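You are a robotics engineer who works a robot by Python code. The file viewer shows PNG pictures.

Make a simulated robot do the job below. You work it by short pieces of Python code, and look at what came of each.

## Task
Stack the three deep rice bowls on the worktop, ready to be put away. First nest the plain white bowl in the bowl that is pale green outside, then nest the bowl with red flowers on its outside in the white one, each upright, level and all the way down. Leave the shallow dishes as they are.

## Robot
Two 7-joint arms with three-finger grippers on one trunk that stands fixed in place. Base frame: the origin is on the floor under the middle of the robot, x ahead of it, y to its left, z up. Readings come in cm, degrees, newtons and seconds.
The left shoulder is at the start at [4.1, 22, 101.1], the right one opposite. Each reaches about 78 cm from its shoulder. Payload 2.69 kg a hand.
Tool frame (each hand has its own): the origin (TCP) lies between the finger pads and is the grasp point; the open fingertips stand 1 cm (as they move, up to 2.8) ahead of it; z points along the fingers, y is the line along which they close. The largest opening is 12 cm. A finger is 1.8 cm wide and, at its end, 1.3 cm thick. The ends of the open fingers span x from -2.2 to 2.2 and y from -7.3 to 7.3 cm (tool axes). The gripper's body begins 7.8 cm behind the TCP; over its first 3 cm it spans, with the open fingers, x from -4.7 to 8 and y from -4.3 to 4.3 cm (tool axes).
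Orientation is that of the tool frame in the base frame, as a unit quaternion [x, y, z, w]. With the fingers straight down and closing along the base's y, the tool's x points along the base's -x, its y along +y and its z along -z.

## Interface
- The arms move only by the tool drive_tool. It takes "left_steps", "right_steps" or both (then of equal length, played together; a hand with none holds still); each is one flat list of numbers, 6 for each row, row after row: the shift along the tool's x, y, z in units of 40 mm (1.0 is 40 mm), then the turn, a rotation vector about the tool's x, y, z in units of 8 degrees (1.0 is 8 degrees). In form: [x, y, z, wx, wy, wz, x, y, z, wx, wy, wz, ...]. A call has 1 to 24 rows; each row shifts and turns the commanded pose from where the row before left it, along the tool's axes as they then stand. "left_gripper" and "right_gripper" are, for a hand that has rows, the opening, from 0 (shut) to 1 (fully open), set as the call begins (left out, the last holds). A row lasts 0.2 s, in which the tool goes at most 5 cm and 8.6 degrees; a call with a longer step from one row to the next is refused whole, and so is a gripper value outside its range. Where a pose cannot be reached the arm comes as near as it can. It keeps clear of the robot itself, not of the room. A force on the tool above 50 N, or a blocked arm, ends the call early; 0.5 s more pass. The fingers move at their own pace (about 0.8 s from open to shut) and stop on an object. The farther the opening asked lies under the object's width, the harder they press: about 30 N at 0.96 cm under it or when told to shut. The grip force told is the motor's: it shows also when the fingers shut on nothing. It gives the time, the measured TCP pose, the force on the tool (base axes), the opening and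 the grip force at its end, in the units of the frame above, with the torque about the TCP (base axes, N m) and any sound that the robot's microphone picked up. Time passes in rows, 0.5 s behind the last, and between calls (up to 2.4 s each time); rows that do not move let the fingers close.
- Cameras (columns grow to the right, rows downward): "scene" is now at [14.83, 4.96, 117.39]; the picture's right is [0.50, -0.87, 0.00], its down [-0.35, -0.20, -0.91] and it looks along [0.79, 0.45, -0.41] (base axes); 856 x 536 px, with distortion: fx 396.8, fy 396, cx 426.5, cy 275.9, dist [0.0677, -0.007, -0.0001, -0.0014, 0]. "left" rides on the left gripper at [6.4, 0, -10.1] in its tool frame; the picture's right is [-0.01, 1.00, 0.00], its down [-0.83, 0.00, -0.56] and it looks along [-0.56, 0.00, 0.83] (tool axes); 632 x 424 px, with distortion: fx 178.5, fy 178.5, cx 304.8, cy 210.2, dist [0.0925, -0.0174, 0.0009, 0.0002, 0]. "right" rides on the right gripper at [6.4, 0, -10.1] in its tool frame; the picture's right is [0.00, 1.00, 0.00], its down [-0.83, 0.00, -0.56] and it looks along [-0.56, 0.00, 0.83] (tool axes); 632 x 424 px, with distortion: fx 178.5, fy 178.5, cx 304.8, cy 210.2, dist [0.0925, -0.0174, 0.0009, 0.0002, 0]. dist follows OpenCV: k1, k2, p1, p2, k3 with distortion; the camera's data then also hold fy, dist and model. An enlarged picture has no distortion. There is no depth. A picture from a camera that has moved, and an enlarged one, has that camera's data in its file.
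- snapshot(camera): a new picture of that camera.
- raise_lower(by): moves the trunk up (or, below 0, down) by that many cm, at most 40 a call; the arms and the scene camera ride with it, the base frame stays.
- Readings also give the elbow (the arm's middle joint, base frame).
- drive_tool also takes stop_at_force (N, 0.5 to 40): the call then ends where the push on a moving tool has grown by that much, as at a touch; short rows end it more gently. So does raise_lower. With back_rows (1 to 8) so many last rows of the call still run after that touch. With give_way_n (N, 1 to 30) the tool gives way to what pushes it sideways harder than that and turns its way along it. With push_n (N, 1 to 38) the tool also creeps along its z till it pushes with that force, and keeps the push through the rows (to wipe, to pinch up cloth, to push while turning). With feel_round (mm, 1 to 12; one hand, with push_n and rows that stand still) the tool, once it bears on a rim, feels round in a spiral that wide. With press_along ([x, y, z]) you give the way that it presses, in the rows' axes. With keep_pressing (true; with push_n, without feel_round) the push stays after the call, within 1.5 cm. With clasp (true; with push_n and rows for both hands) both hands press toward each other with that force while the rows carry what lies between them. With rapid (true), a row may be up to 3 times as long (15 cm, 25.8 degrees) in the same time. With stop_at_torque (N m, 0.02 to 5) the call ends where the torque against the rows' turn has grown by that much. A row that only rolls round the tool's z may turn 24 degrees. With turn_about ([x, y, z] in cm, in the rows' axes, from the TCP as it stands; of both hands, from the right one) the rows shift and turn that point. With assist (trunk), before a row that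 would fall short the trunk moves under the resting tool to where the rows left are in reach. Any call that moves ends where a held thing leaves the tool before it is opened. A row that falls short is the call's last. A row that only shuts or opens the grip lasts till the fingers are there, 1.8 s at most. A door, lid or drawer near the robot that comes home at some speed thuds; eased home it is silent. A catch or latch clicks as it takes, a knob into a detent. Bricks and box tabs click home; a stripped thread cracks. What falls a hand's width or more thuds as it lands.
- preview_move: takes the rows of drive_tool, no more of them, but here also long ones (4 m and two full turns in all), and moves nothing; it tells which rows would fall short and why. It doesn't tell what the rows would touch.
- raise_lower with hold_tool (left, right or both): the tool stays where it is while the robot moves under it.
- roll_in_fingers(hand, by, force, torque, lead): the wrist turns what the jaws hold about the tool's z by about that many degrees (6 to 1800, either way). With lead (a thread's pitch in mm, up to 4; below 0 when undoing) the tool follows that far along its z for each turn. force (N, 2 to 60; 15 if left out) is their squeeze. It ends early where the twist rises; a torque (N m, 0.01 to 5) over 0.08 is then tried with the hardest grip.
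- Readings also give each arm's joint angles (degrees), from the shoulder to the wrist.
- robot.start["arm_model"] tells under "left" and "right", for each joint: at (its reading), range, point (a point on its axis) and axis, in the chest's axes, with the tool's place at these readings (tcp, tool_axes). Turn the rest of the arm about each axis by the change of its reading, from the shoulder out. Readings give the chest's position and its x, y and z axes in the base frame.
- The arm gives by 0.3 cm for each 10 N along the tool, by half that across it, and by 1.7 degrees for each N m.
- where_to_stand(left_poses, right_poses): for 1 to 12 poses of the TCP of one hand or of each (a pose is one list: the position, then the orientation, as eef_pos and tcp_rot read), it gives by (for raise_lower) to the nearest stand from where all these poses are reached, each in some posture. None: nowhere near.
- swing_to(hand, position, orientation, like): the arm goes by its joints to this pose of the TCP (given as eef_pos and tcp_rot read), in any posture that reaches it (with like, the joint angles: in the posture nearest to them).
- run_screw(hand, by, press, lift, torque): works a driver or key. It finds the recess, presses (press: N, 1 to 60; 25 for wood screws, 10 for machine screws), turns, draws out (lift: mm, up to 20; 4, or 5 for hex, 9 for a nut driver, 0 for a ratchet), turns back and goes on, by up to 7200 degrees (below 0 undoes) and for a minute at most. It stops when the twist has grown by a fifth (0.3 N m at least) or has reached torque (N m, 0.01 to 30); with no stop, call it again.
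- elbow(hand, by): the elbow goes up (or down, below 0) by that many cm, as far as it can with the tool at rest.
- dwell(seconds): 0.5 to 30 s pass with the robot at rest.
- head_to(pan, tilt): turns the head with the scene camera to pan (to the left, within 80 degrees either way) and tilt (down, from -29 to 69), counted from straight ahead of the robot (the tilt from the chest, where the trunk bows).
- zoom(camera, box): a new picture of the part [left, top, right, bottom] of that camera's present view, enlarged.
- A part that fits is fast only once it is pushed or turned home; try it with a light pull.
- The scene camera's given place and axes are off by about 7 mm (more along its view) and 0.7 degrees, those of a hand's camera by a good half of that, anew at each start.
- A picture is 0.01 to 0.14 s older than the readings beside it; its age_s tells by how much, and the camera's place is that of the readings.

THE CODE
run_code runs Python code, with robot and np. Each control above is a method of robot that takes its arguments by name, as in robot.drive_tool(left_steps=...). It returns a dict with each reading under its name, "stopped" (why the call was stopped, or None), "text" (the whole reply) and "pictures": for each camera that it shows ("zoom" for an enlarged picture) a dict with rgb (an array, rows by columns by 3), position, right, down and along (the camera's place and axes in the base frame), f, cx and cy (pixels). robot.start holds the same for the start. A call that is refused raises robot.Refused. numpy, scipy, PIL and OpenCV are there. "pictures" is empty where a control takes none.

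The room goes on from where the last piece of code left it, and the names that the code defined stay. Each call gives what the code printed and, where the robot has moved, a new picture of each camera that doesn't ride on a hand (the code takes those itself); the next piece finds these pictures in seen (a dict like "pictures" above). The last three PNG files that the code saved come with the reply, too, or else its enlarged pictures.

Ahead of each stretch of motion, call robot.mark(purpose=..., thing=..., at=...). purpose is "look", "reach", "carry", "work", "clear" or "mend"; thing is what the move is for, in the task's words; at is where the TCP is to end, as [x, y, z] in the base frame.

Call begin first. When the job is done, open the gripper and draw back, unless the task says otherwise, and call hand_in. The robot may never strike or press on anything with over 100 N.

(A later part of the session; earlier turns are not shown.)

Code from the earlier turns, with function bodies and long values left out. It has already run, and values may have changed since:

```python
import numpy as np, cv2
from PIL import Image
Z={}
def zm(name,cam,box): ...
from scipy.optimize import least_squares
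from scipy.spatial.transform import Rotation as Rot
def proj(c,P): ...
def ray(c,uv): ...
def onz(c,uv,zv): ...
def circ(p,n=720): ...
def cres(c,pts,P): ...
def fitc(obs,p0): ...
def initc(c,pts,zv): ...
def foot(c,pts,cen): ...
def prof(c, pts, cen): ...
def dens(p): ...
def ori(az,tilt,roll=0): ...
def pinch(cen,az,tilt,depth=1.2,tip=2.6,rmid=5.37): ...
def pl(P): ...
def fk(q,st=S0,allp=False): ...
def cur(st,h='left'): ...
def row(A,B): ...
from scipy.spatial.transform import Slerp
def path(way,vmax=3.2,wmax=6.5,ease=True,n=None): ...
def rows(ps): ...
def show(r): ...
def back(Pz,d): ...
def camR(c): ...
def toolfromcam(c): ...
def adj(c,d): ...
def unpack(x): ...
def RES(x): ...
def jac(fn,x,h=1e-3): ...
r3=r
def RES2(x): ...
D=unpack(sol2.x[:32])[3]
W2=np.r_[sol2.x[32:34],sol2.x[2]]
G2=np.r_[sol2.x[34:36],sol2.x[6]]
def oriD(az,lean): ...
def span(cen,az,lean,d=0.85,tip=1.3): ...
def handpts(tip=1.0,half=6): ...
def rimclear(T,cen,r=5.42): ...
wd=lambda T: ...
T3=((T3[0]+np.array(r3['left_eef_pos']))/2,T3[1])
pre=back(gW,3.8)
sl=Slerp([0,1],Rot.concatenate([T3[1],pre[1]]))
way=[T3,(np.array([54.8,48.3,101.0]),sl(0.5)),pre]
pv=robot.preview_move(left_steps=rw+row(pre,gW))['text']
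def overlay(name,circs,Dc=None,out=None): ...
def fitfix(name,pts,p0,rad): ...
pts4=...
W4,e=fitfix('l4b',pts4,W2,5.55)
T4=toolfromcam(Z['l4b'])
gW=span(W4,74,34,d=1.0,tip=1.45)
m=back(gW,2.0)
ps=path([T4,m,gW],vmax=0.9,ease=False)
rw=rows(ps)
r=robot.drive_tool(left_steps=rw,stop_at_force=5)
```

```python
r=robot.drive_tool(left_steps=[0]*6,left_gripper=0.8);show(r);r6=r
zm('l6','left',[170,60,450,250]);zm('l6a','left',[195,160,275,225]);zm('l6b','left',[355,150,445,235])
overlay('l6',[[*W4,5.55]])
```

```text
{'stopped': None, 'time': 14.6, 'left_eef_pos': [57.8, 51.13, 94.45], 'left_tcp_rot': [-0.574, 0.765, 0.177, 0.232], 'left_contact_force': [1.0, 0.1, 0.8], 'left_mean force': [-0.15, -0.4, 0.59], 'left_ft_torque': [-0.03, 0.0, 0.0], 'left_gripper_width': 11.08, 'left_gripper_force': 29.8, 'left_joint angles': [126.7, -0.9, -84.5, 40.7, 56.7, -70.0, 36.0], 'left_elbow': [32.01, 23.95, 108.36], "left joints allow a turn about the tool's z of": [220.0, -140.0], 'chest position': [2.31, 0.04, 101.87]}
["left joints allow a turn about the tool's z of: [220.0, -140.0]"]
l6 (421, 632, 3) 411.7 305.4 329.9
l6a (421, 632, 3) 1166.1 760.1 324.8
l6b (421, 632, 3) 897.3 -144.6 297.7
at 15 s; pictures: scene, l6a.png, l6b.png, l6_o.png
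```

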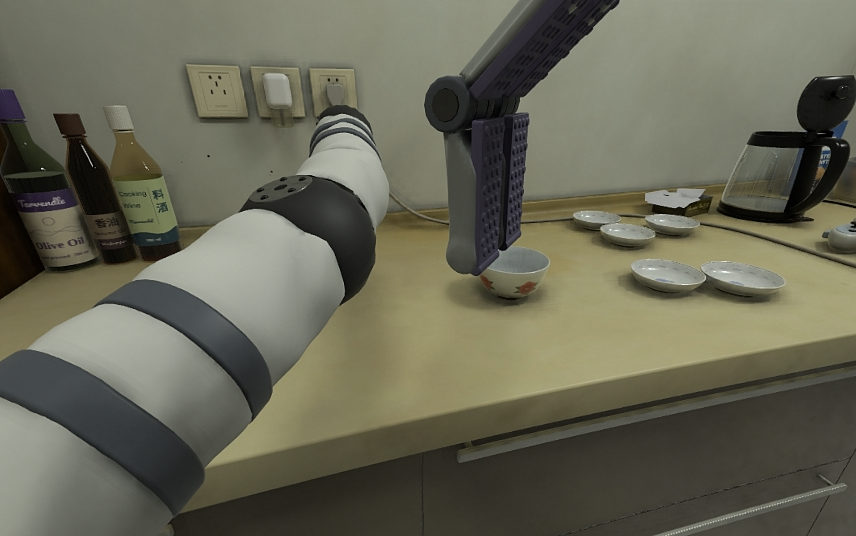

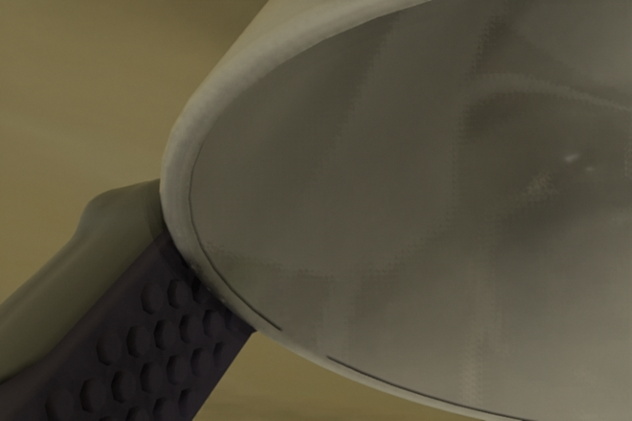

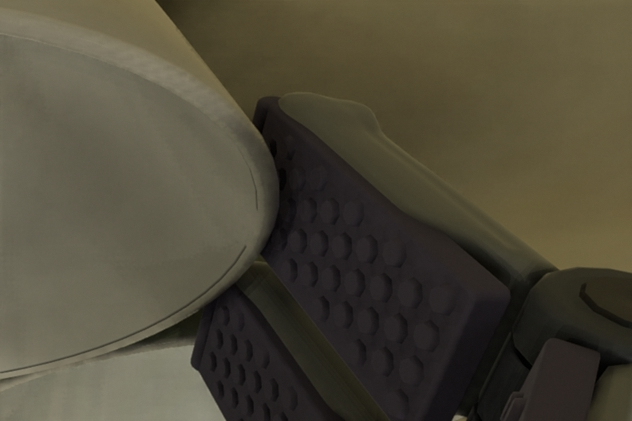

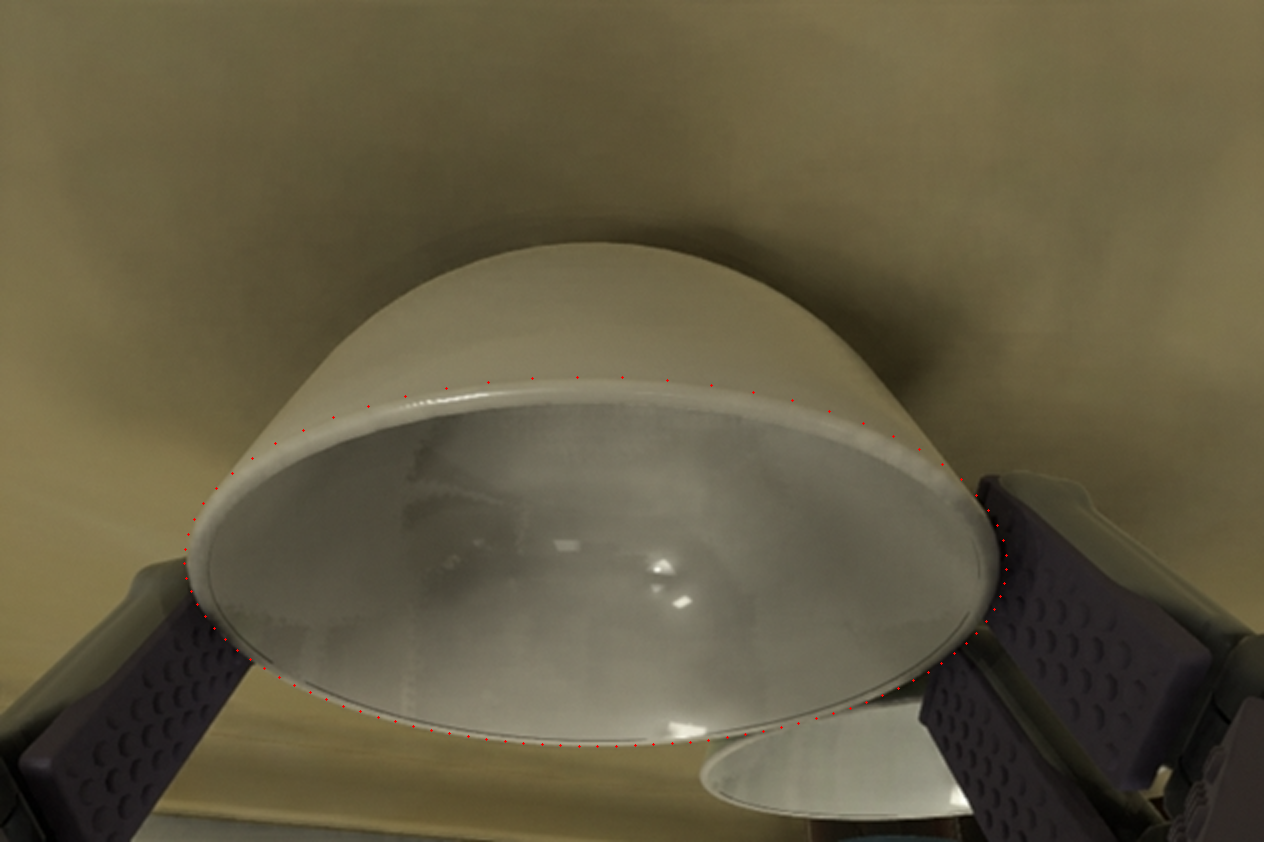

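```python
T6=toolfromcam(Z['l6'])
pts6=np.array([(187,565),(205,503),(270,447),(360,410),(480,386),(600,379),(740,391),(870,428),(955,478),(990,520),(1000,565),(980,630),(900,686),(790,724),(680,742),(590,746),(450,734),(330,701),(250,660),(205,615)])/2-0.25
for rad in(5.5,5.55,5.6,5.68):
    W6,e=fitfix('l6',pts6,W4,rad);print(rad,W6,e,T6[1].inv().apply(W6-T6[0]))
c=adj(Z['l6'],D['l'])
for uv,yy in(((252,661),-5.54),((983,478),5.54),((920,718),5.54)):
    o=T6[1].inv().apply(c['position']-T6[0]);d=T6[1].inv().apply(ray(c,np.array(uv)/2-.25)[0]);print(o+d*(yy-o[1])/d[1])
W6,e=fitfix('l6',pts6,W4,5.55);off=T6[1].inv().apply(W6-T6[0])
def hold(cen,az,lean=34):
    Rr=oriD(az,lean);return (np.array(cen)-Rr.apply(off),Rr)
Gc=G2+(W4-W2)*0.5
way=[T6,hold(W6+[-.15,-.3,2.5],72),hold(W6+[-1.0,0,5.8],65),hold((W6+Gc)/2+[-.8,-.6,7.0],55),hold(Gc+[0,0,6.6],42)]
ps=path(way,vmax=1.8,wmax=5);rw=rows(ps);print(len(ps)-1,[round(float(wd(q)),1) for q in ps])
for q in ps:
    cc=q[0]+q[1].apply(off);print(np.round([np.linalg.norm((cc-Gc)[:2]),cc[2]-Gc[2]],1),end=' ')
print(robot.preview_move(left_steps=rw)['text'])
```

```text
5.5 [57.65 51.47 94.07] 1.34801982188385 [ 0.03 -0.01  0.43]
5.55 [57.68 51.57 94.03] 1.3480199584141137 [-0.03 -0.01  0.52]
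5.6 [57.71 51.66 93.98] 1.3480060677245027 [-0.09 -0.01  0.61]
5.68 [57.76 51.82 93.91] 1.3480060877191742 [-0.19 -0.02  0.76]
[-0.76 -5.54  1.03]
[2.13 5.54 1.4 ]
[-2.24  5.54  1.44]
12 [54.3, 54.3, 54.2, 54.0, 53.7, 53.1, 52.6, 52.3, 52.1, 52.1, 52.3, 52.5, 52.7]
[11. -0.] [11.1  0.6] [11.2  1.8] [11.1  3.5] [10.7  5.2] [10.1  6.1] [8.6 6.6] [6.7 6.9] [5.1 7. ] [3.5 7. ] [1.8 6.9] [0.6 6.7] [0.  6.6] every row is in reach
at 15 s; pictures: scene
```

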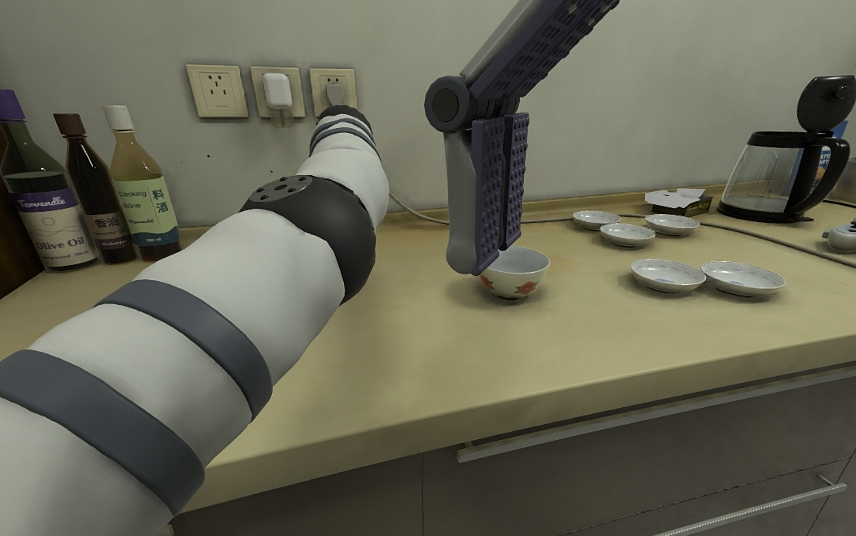

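```python
robot.mark(purpose='carry',thing='plain white bowl',at=[float(v) for v in hold(Gc+[0,0,1.2],42)[0]])
r=robot.drive_tool(left_steps=rw[:18]);show(r)
if r['stopped'] is None and abs(r['left_gripper_width']-11.08)<0.15:
    r=robot.drive_tool(left_steps=rw[18:]);show(r)
r7=r
zm('l7','left',[150,0,470,240]);zm('s7','scene',[160,170,340,300]);zm('r7','right',[490,190,632,320])
```

```text
{'stopped': None, 'time': 15.7, 'left_eef_pos': [57.65, 50.85, 98.02], 'left_tcp_rot': [-0.547, 0.783, 0.17, 0.243], 'left_contact_force': [0.3, -0.2, -1.4], 'left_ft_torque': [-0.03, 0.01, -0.04], 'left_gripper_width': 11.08, 'left_gripper_force': 29.9, 'left_joint angles': [130.5, -2.0, -86.1, 42.6, 58.2, -71.2, 29.5], 'left_elbow': [32.1, 23.85, 110.21], "left joints allow a turn about the tool's z of": [210.0, -140.0], 'chest position': [2.3, 0.02, 101.73]}
["left joints allow a turn about the tool's z of: [210.0, -140.0]"]
{'stopped': None, 'time': 18.0, 'left_eef_pos': [52.31, 60.88, 101.05], 'left_tcp_rot': [-0.34, 0.893, 0.106, 0.274], 'left_contact_force': [-0.2, 0.5, -0.9], 'left_ft_torque': [-0.01, 0.04, -0.01], 'left_gripper_width': 11.08, 'left_gripper_force': 29.7, 'left_joint angles': [143.1, 11.2, -76.7, 52.0, 65.9, -62.6, -21.8], 'left_elbow': [28.51, 30.44, 115.37], "left joints allow a turn about the tool's z of": [160.0, -190.0], 'chest position': [2.12, 0.05, 101.88]}
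["left joints allow a turn about the tool's z of: [160.0, -190.0]"]
l7 (421, 632, 3) 335.8 307.6 365.3
s7 (537, 856, 3) 1646.7 1142.4 436.6
r7 (421, 632, 3) 628.2 -428.1 66.8
at 18 s; pictures: scene, l7.png, s7.png, r7.png
```

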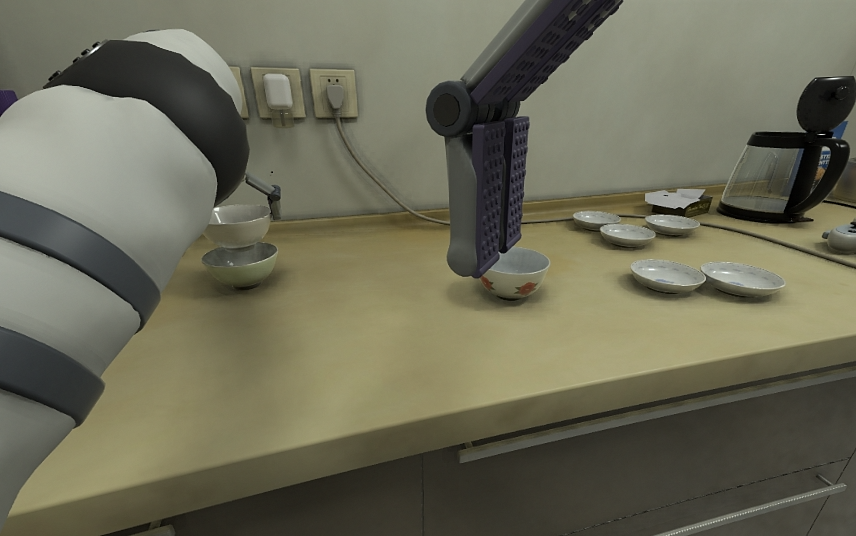

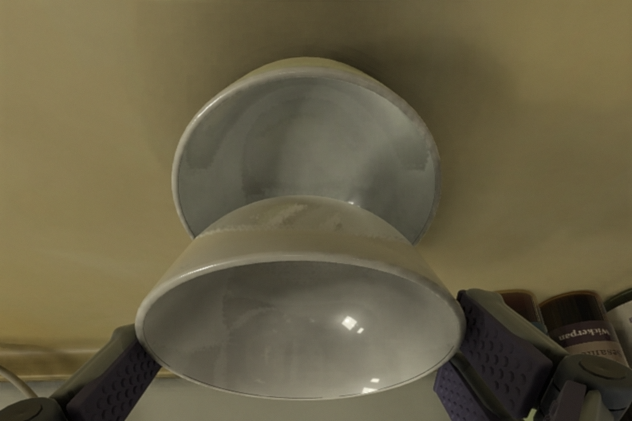

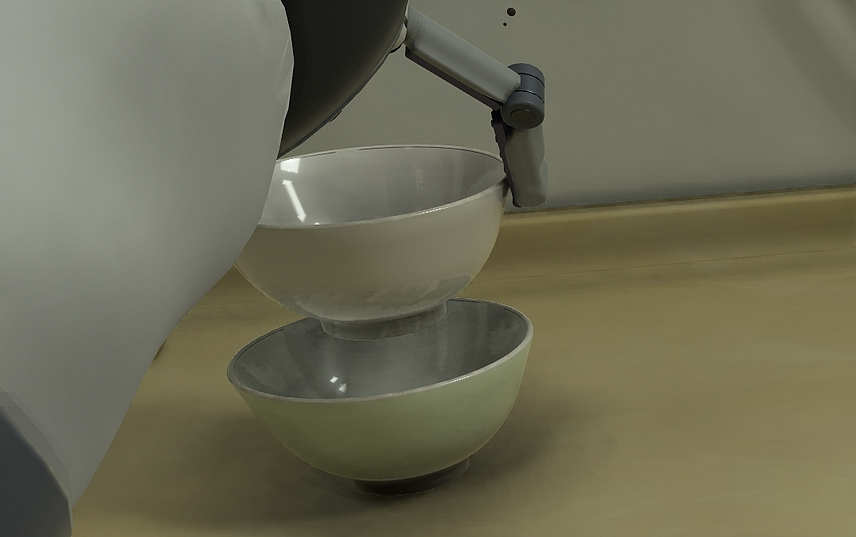

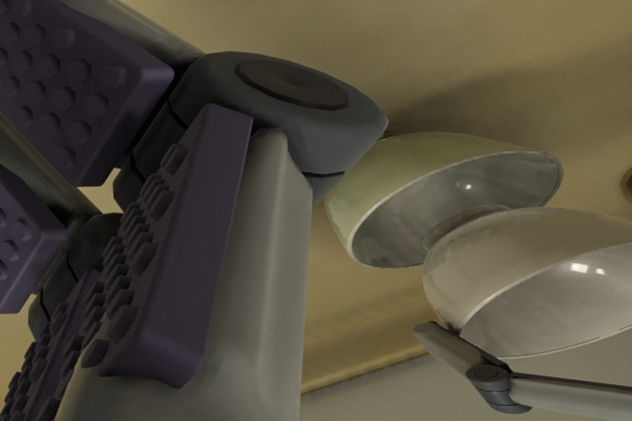

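```python
def circ3(p,rad,n=1440):
    t=np.linspace(0,2*np.pi,n);P=np.c_[rad*np.cos(t),rad*np.sin(t),0*t]
    return Rot.from_rotvec(np.radians([p[3],p[4],0])).apply(P)+p[:3]
def fit5(obs,p0,rad,level=False):
    def fn(p):
        q=np.r_[p,0,0] if level else p
        return np.concatenate([cres(adj(Z[k],D[k[0]]),np.array(pts,float),circ3(q,rad)) for k,pts in obs])
    s=least_squares(fn,p0 if level else np.r_[p0,0,0],jac=lambda x:jac(fn,x));return s.x,round(float(np.sqrt(np.mean(s.fun**2))),2)
zm('l7a','left',[215,40,400,170])
overlay('l7a',[[*Gc,5.55]]);overlay('l7',[[*Gc,5.55],[*(toolfromcam(Z['l7'])[0]+toolfromcam(Z['l7'])[1].apply(off)),5.55]])
```

```text
l7a (421, 632, 3) 620.3 307.2 557.4
at 18 s; pictures: l7a.png, l7a_o.png, l7_o.png
```

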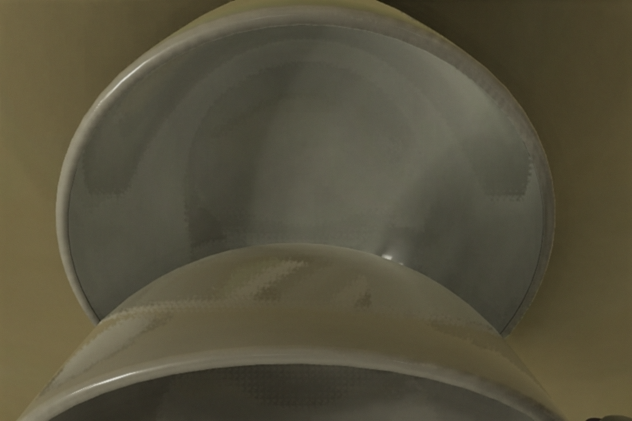

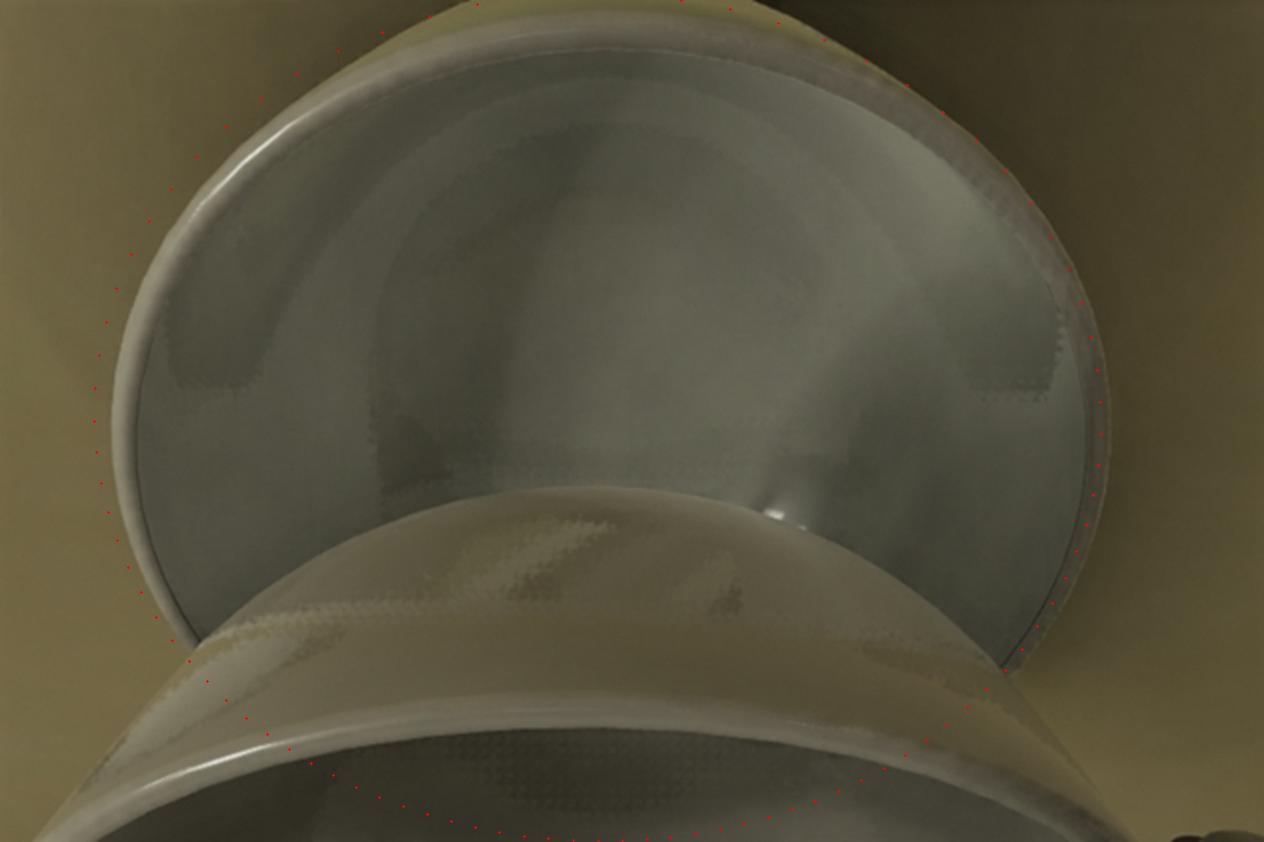

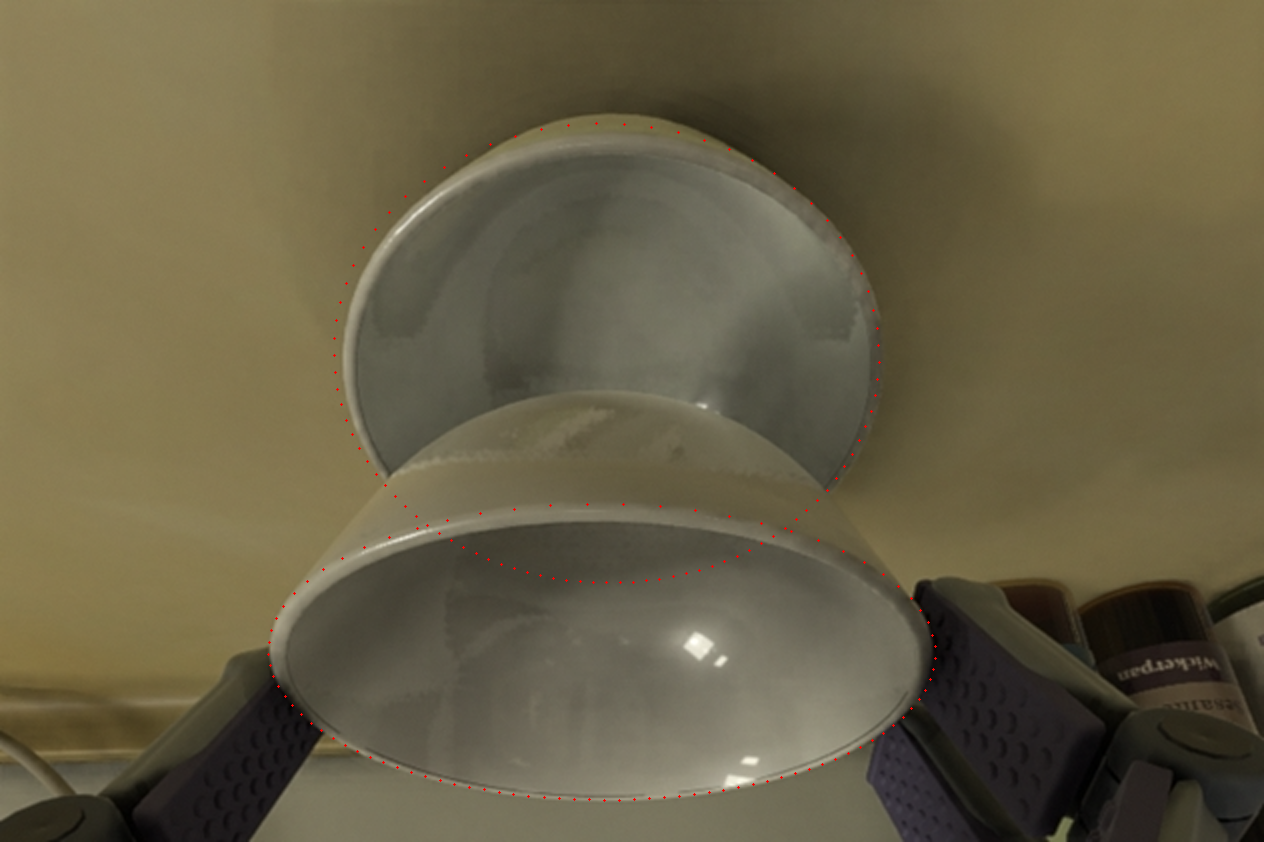

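```python
ptsG=np.array([(192,645),(140,560),(111,430),(130,305),(200,188),(300,103),(450,33),(620,10),(800,42),(950,118),(1040,208),(1095,315),(1112,430),(1090,550),(1020,670)])/2-.25
G7,e=fit5([('l7a',ptsG)],Gc,5.55,True);T7=toolfromcam(Z['l7a']);W7=T7[0]+T7[1].apply(off);print(G7,e,W7,T7[0],G7-W7)
Gs,e=fit5([('s7',[(227,372),(245,344),(290,322),(460,299),(510,307),(533,327),(520,353),(470,378),(400,396),(330,403),(270,399),(238,388)])],Gc,5.57,True);print('scene G',Gs,e)
Ws,e=fit5([('s7',[(283,158),(340,148),(410,144),(470,149),(500,158),(505,178),(460,203),(400,219),(330,227),(265,226)])],W7,5.55);print('scene W',Ws,e)
Ws,e=fit5([('s7',[(283,158),(340,148),(410,144),(470,149),(500,158),(505,178),(460,203),(400,219),(330,227),(265,226)])],W7,5.55,True);print('scene W',Ws,e)
print(np.degrees((oriD(42,34).inv()*T7[1]).as_rotvec()),np.degrees((oriD(74,34).inv()*T6[1]).as_rotvec()))
```

```text
[52.34 61.35 94.06] 1.68 [ 52.54  61.25 100.61] [ 52.3   61.05 101.03] [-0.2   0.09 -6.56]
scene G [52.24 60.92 94.1 ] 0.56
scene W [54.34 63.45 99.85  1.39 -0.57] 0.25
scene W [ 51.58  59.91 100.98] 0.8
[ 0.04 -0.14  0.38] [-0.1   0.19  0.04]
at 18 s; pictures: none, as the robot has not moved
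```

```python
Rp=T7[1]*Rot.from_rotvec(np.radians([0,0.1,-0.25]))
def at(cen,Rr): return (np.array(cen)-Rr.apply(off),Rr)
hs=[5.6,4.6,3.7,2.9,2.4]+list(np.arange(2.2,0.65,-0.12))
ps=[T7]+[at(G7+[0,0,h]+(W7-G7)*[1,1,0]*max(0,(h-3.7)/2.9),Rp) for h in hs];rw=rows(ps);print(len(ps)-1)
robot.mark(purpose='carry',thing='plain white bowl',at=[float(v) for v in at(G7+[0,0,1.2],Rp)[0]])
r=robot.drive_tool(left_steps=rw,stop_at_force=3.5);show(r);r8=r
zm('l8','left',[170,60,450,250]);zm('s8','scene',[185,215,305,300]);zm('r8','right',[520,205,632,295])
T8=toolfromcam(Z['l8']);print(T8[0]+T8[1].apply(off)-G7)
```

```text
18
{'stopped': "stopped in row 17 (left hand): the force on the tool changed by as much as was asked; the commanded pose now lies on the row's line, as far along as the tool got", 'time': 22.6, 'left_eef_pos': [52.2, 60.96, 95.83], 'left_tcp_rot': [-0.341, 0.893, 0.106, 0.275], 'left_contact_force': [0.6, -0.8, 0.2], 'left_ft_torque': [-0.01, -0.04, -0.03], 'left_gripper_width': 11.08, 'left_gripper_force': 29.4, 'left_joint angles': [140.3, 9.1, -73.1, 60.9, 70.3, -55.6, -28.1], 'left_elbow': [29.83, 29.36, 114.11], "left joints allow a turn about the tool's z of": [200.0, -200.0], 'chest position': [2.26, 0.09, 101.84]}
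["left joints allow a turn about the tool's z of: [200.0, -200.0]", "stopped in row 17 (left hand): the force on the tool changed by as much as was asked; the commanded pose now lies on the row's line, as far along as the tool got"]
l8 (421, 632, 3) 411.7 305.4 329.9
s8 (537, 856, 3) 2519.1 1557.7 384.2
r8 (421, 632, 3) 915.6 -913.0 25.7
[-0.04 -0.09  1.37]
at 23 s; pictures: scene, l8.png, s8.png, r8.png
```

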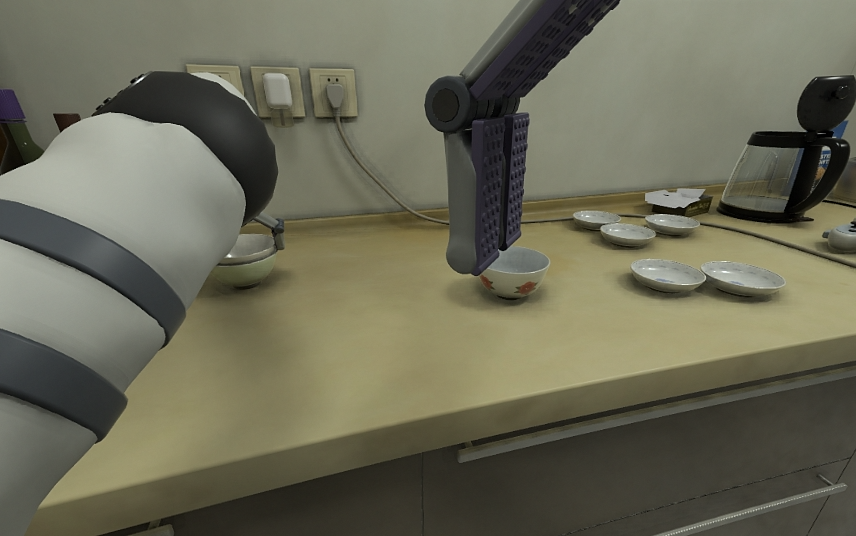

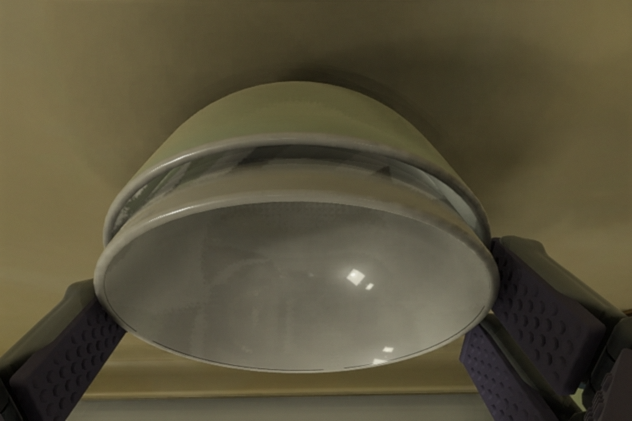

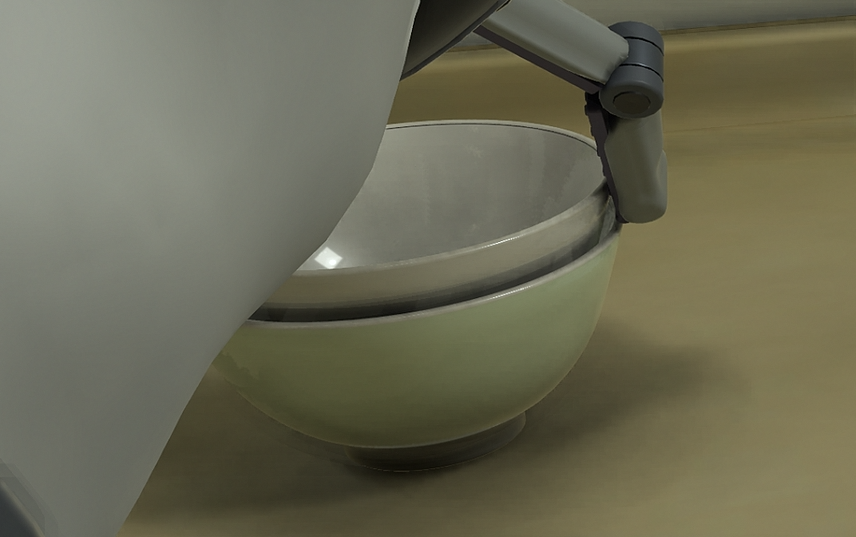

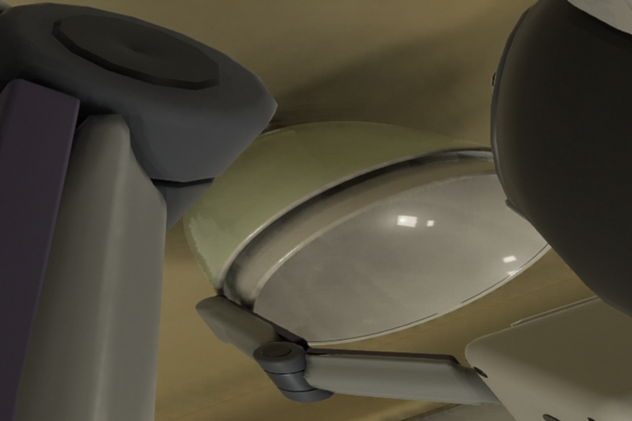

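```python
robot.mark(purpose='clear',thing='plain white bowl',at=[float(v) for v in back(T8,4)[0]])
r=robot.drive_tool(left_steps=[0]*6,left_gripper=1.0);show(r);r9=r
zm('l9','left',[200,85,405,215]);zm('s9','scene',[185,215,305,300])
T9=toolfromcam(Z['l9']);overlay('l9',[[*G7,5.55],[*(G7+[0,0,1.15]),5.55]])
```

```text
{'stopped': None, 'time': 23.4, 'left_eef_pos': [52.2, 60.96, 95.84], 'left_tcp_rot': [-0.341, 0.893, 0.106, 0.275], 'left_contact_force': [-0.5, -0.2, -0.7], 'left_mean force': [-0.09, -0.03, -0.05], 'left_ft_torque': [-0.03, -0.01, 0.02], 'left_gripper_width': 11.99, 'left_gripper_force': 0.0, 'left_joint angles': [140.3, 9.1, -73.1, 60.9, 70.3, -55.6, -28.2], 'left_elbow': [29.83, 29.36, 114.11], "left joints allow a turn about the tool's z of": [200.0, -200.0], 'chest position': [2.27, 0.09, 101.84]}
["left joints allow a turn about the tool's z of: [200.0, -200.0]"]
l9 (421, 632, 3) 565.4 322.8 394.3
s9 (537, 856, 3) 2519.1 1557.7 384.2
at 23 s; pictures: scene, l9.png, s9.png, l9_o.png
```

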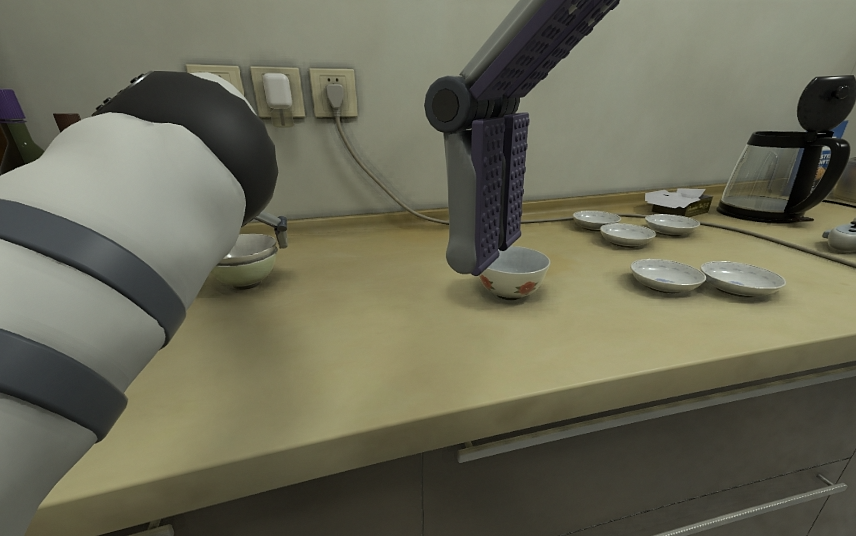

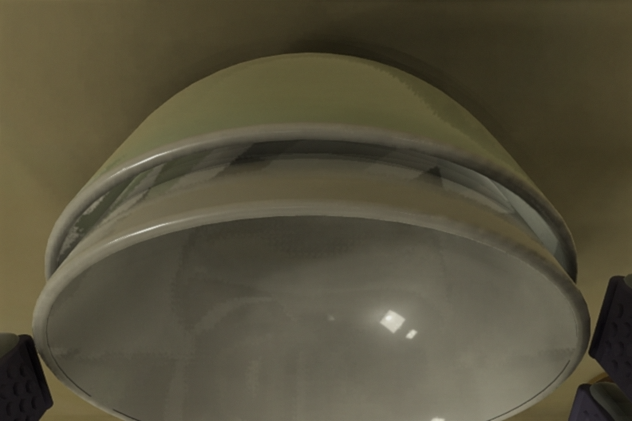

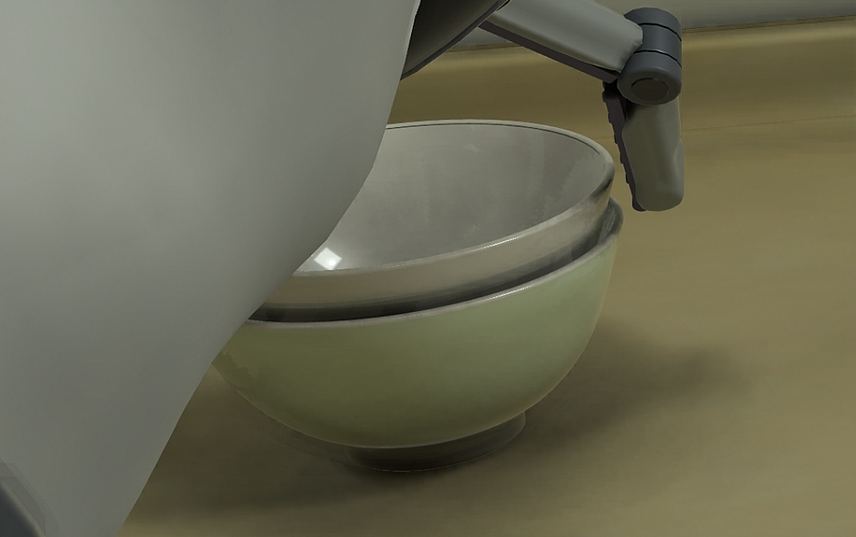

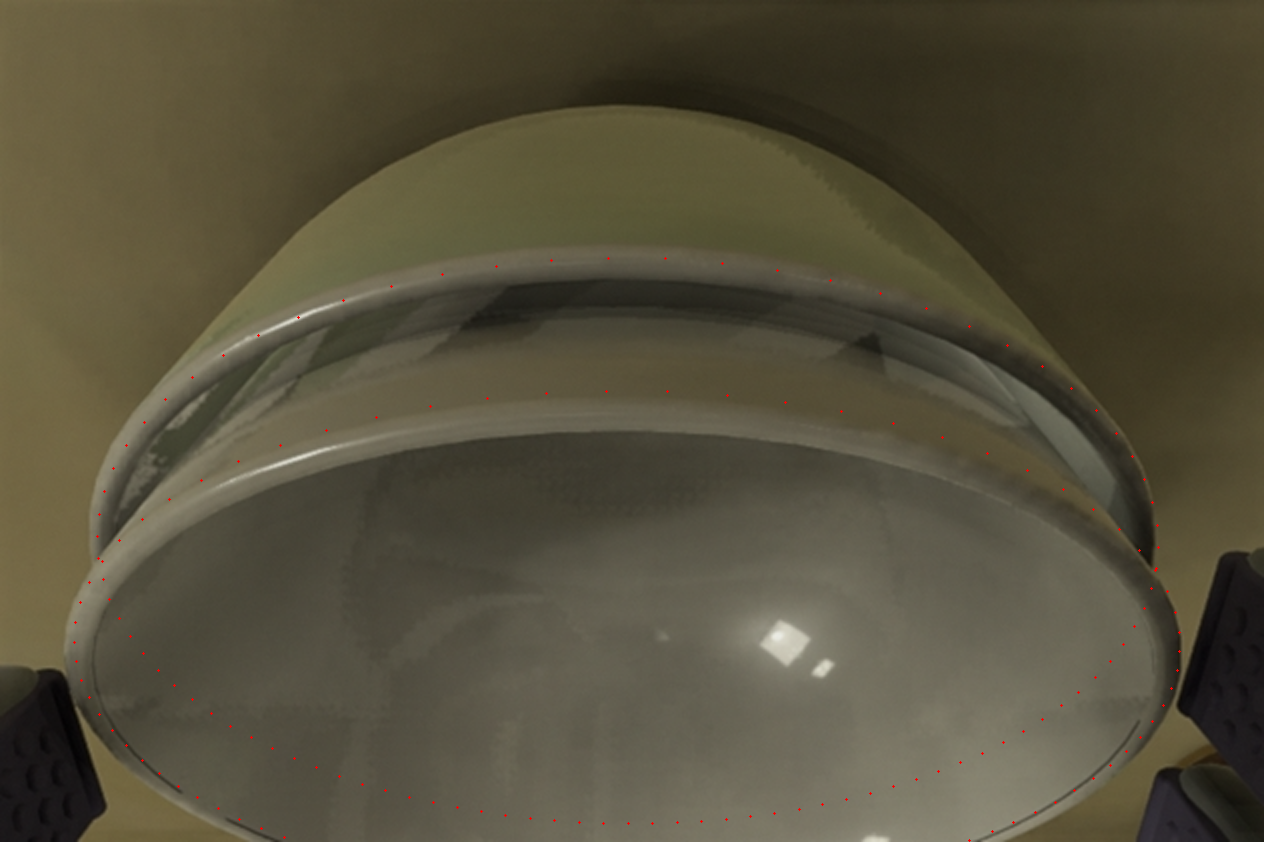

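```python
F2=np.array([70.15,21.70,94.44])
gF=span(F2,0,36,d=1.0,tip=1.42);preF=back(gF,4.0)
b1=back(T9,3.8)
mid=(np.array([58.5,41,101.0]),oriD(20,35))
ps=path([T9,b1,mid,preF],vmax=3.6,wmax=7)
# ease out along the fingers' line first
ps=[T9,back(T9,0.9),back(T9,2.4)]+path([back(T9,2.4),(back(T9,4.6)[0]+[0.4,-0.9,0],oriD(40,34)),mid,preF],vmax=3.6,wmax=7,ease=False)[1:]
ps=ps[:-1]+[((ps[-2][0]*0.3+ps[-1][0]*0.7),ps[-1][1]),ps[-1]]
rw=rows(ps);print(len(ps)-1,np.abs(np.array(rw).reshape(-1,6)).max(0))
print([round(float(min(rimclear(q,G7+[0,0,1.35]),rimclear(q,F2))),1) for q in ps]);print([round(float(wd(q)),1) for q in ps],wd(gF))
pv=robot.preview_move(left_steps=rw+row(preF,gF))['text'];print(pv)
if 'every row' in pv:
    robot.mark(purpose='reach',thing='bowl with red flowers',at=[float(v) for v in gF[0]])
    r=robot.drive_tool(left_steps=rw);show(r);r10=r
    zm('l10','left',[222,100,382,215]);overlay('l10',[[*F2,5.59]])
    zm('s10','scene',[440,200,600,320]);zm('r10','right',[320,250,420,322])
```

```text
16 [0.19 0.92 0.67 0.25 0.02 0.36]
[0.4, 0.5, 1.1, 2.4, 2.7, 3.0, 3.6, 5.2, 7.7, 9.9, 7.4, 5.4, 4.2, 3.6, 2.9, 2.4, 2.1]
[51.1, 50.8, 50.3, 49.3, 48.3, 47.8, 47.7, 47.9, 48.2, 48.5, 48.8, 49.3, 49.9, 50.6, 51.5, 52.2, 52.5] 53.99447910066328
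every row is in reach
{'stopped': None, 'time': 27.4, 'left_eef_pos': [67.74, 21.59, 98.05], 'left_tcp_rot': [-0.001, 0.951, -0.001, 0.309], 'left_contact_force': [1.4, -0.8, 0.2], 'left_ft_torque': [-0.03, -0.01, 0.02], 'left_gripper_width': 11.99, 'left_gripper_force': 0.1, 'left_joint angles': [150.7, -12.1, -25.9, 52.5, 37.5, -47.3, -16.6], 'left_elbow': [28.11, 17.14, 116.97], "left joints allow a turn about the tool's z of": [190.0, 0.0], 'chest position': [2.28, 0.08, 101.58]}
["left joints allow a turn about the tool's z of: [190.0, 0.0]"]
l10 (421, 632, 3) 672.2 326.0 403.2
s10 (537, 856, 3) 1774.0 14.0 339.2
r10 (421, 632, 3) 1077.1 -63.5 -231.4
at 27 s; pictures: scene, l10_o.png, s10.png, r10.png
```

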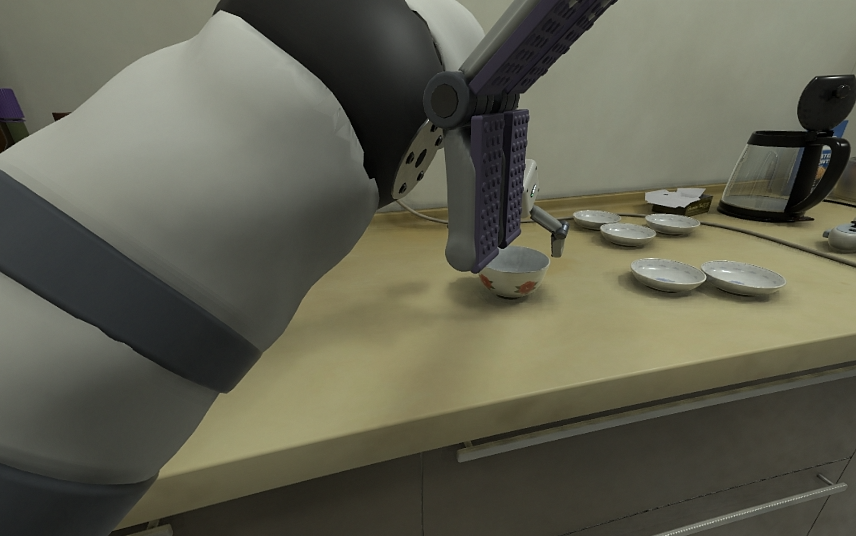

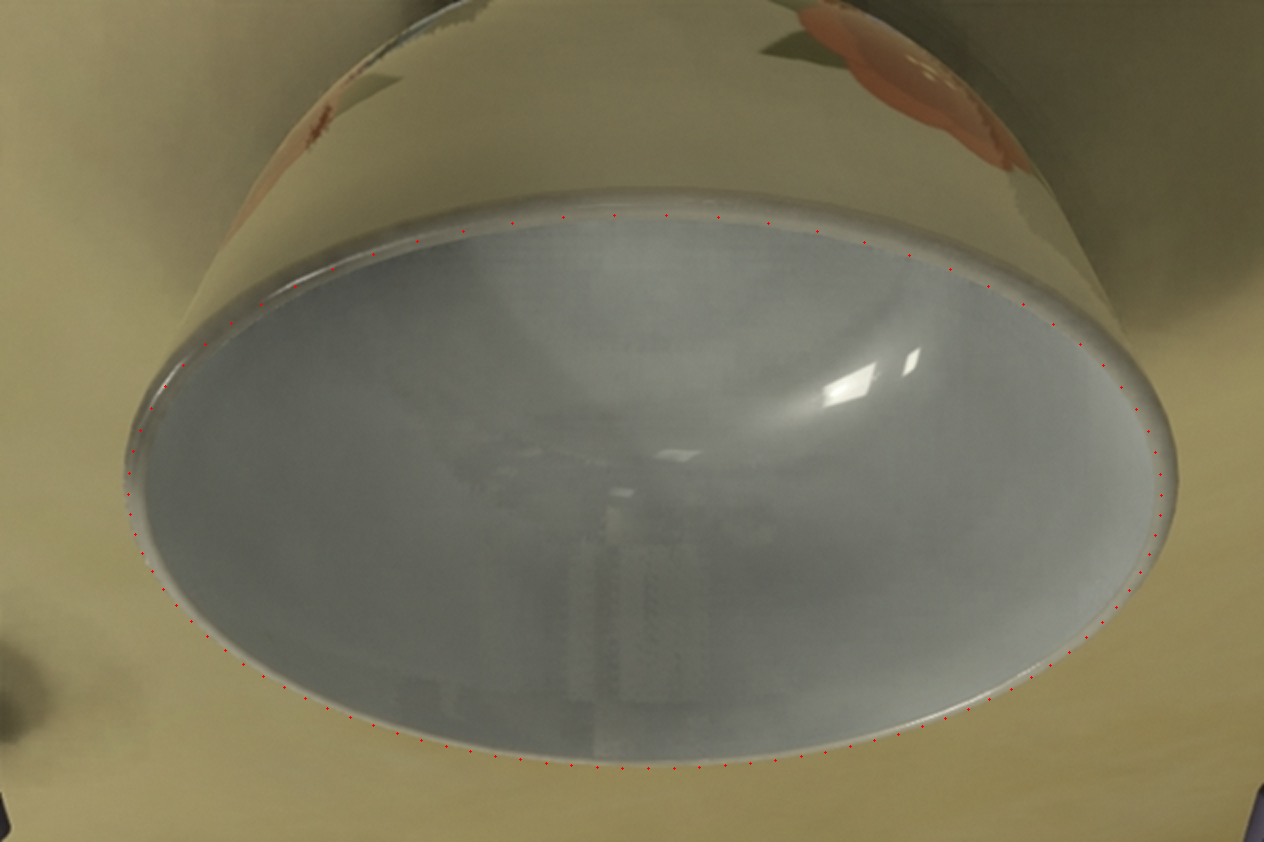

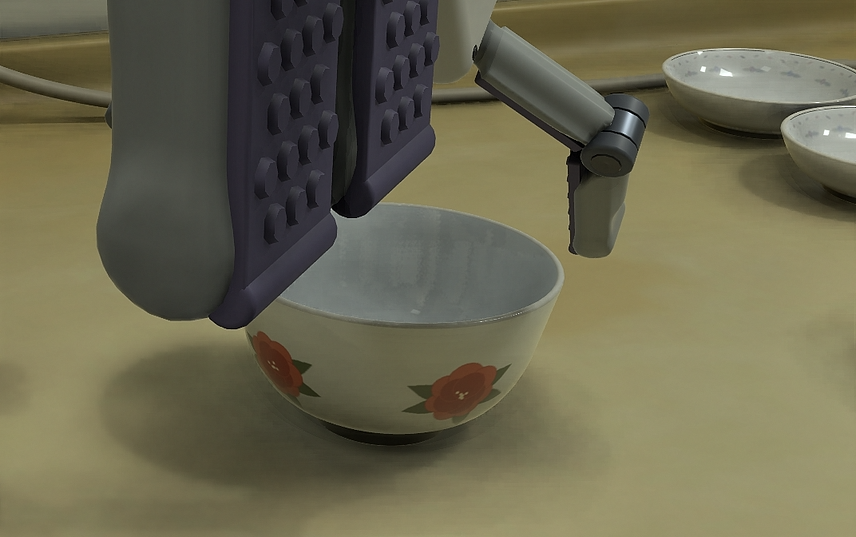

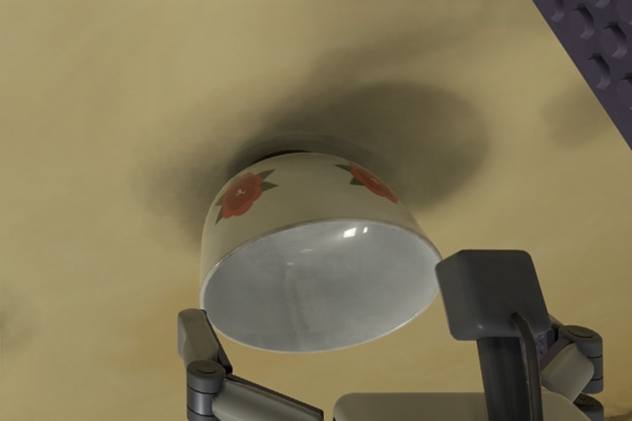

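```python
ptsF=np.array([(124,470),(145,390),(200,322),(300,261),(450,208),(640,186),(830,205),(1000,260),(1100,322),(1160,395),(1179,480),(1150,570),(1070,652),(950,718),(800,756),(650,767),(500,755),(350,715),(230,648),(150,562)])/2-.25
T10=toolfromcam(Z['l10'])
for rad in(5.55,5.6,5.65,5.7):
    F10,e=fit5([('l10',ptsF)],F2,rad,True);print(rad,F10,e,T10[1].inv().apply(F10-T10[0]))
obs=[('l10',ptsF),('s10',[(564,276),(553,248),(510,222),(450,207),(390,202),(285,301),(340,318),(420,328),(490,322),(545,303)]),
('r10',[(200,300),(215,272),(260,238),(320,219),(370,219),(415,234),(438,255),(430,300),(390,330),(330,350),(280,352),(230,338)])]
def fn(p): return np.concatenate([np.array(cres(adj(Z[k],D[k[0]]),np.array(pts,float),circ(p,1440))) for k,pts in obs])
s=least_squares(fn,[*F2,5.6],jac=lambda x:jac(fn,x));print(s.x,s.fun)
print({k:v for k,v in r10.items() if k.startswith('right')})
```

```text
5.55 [69.72 21.77 94.57] 1.43 [0.34 0.18 4.03]
5.6 [69.84 21.77 94.5 ] 1.43 [0.29 0.18 4.16]
5.65 [69.96 21.77 94.43] 1.43 [0.23 0.18 4.28]
5.7 [70.08 21.77 94.36] 1.43 [0.18 0.18 4.41]
[69.85 21.77 94.51  5.6 ] [-2.   -0.01  1.29 -0.7   1.18  2.01  0.84  0.74  1.84  1.24 -1.3  -2.07 -1.52  1.61  1.54  1.42  1.69  1.28 -1.57 -2.75  0.66  3.22  3.8   2.81  1.58 -2.46
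 -1.6  -0.45 -0.7  -0.38  3.32 -2.9  -3.17 -1.38 -2.26 -4.8  -5.4  -3.84 -1.86  1.3   2.53  2.83]
{'right_eef_pos': [28.02, 3.58, 113.0], 'right_tcp_rot': [0.0, 1.0, 0.0, 0.002], 'right_contact_force': [0.9, 0.0, -0.4], 'right_ft_torque': [-0.03, -0.05, 0.01], 'right_gripper_width': 12.0, 'right_gripper_force': 0.0, 'right_joint angles': [170.0, 2.5, 85.5, 71.5, -33.4, -105.3, 74.8], 'right_elbow': [19.68, -20.41, 125.73]}
at 27 s; pictures: none, as the robot has not moved
```

```python
F10=np.array([69.85,21.77,94.51])
gF=span(F10,0,36,d=1.0,tip=1.40);m=back(gF,2.0)
ps=path([T10,m,gF],vmax=0.9,ease=False);rw=rows(ps);pv=robot.preview_move(left_steps=rw)['text'];print(pv)
robot.mark(purpose='reach',thing='bowl with red flowers',at=[float(v) for v in gF[0]])
r=robot.drive_tool(left_steps=rw,stop_at_force=4);show(r);r11=r
zm('l11','left',[170,60,450,250]);overlay('l11',[[*F10,5.6]])
T11=toolfromcam(Z['l11']);o11=T11[1].inv().apply(F10-T11[0]);print(o11)
if r['stopped'] is None and np.linalg.norm(o11-[0,0,.4])<0.3:
    r=robot.drive_tool(left_steps=[0]*6,left_gripper=0.8);show(r);r12=r
    zm('l12','left',[170,60,450,250]);overlay('l12',[[*F10,5.6]]);zm('s12','scene',[460,220,580,310])
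```

```text
every row is in reach
{'stopped': None, 'time': 29.5, 'left_eef_pos': [69.8, 21.83, 94.97], 'left_tcp_rot': [-0.001, 0.951, -0.002, 0.31], 'left_contact_force': [-0.6, 0.0, -0.6], 'left_ft_torque': [-0.03, -0.03, 0.02], 'left_gripper_width': 11.99, 'left_gripper_force': 0.0, 'left_joint angles': [143.6, -10.2, -26.5, 45.1, 36.8, -46.6, -14.7], 'left_elbow': [30.24, 17.98, 113.99], "left joints allow a turn about the tool's z of": [180.0, -20.0], 'chest position': [2.27, 0.08, 101.58]}
["left joints allow a turn about the tool's z of: [180.0, -20.0]"]
l11 (421, 632, 3) 411.7 305.4 329.9
[ 0.19 -0.07  0.41]
{'stopped': None, 'time': 30.4, 'left_eef_pos': [69.78, 21.82, 95.02], 'left_tcp_rot': [-0.001, 0.951, -0.002, 0.31], 'left_contact_force': [-0.1, -1.7, 1.5], 'left_mean force': [-0.11, -0.34, 0.45], 'left_ft_torque': [0.02, -0.05, 0.03], 'left_gripper_width': 11.12, 'left_gripper_force': 30.1, 'left_joint angles': [143.7, -10.2, -26.4, 45.2, 36.8, -46.6, -14.8], 'left_elbow': [30.19, 18.12, 114.28], "left joints allow a turn about the tool's z of": [180.0, -20.0], 'chest position': [2.27, 0.07, 101.59]}
["left joints allow a turn about the tool's z of: [180.0, -20.0]"]
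l12 (421, 632, 3) 411.7 305.4 329.9
s12 (537, 856, 3) 2364.7 -125.4 333.0
at 30 s; pictures: scene, l12.png, l12_o.png, s12.png
```

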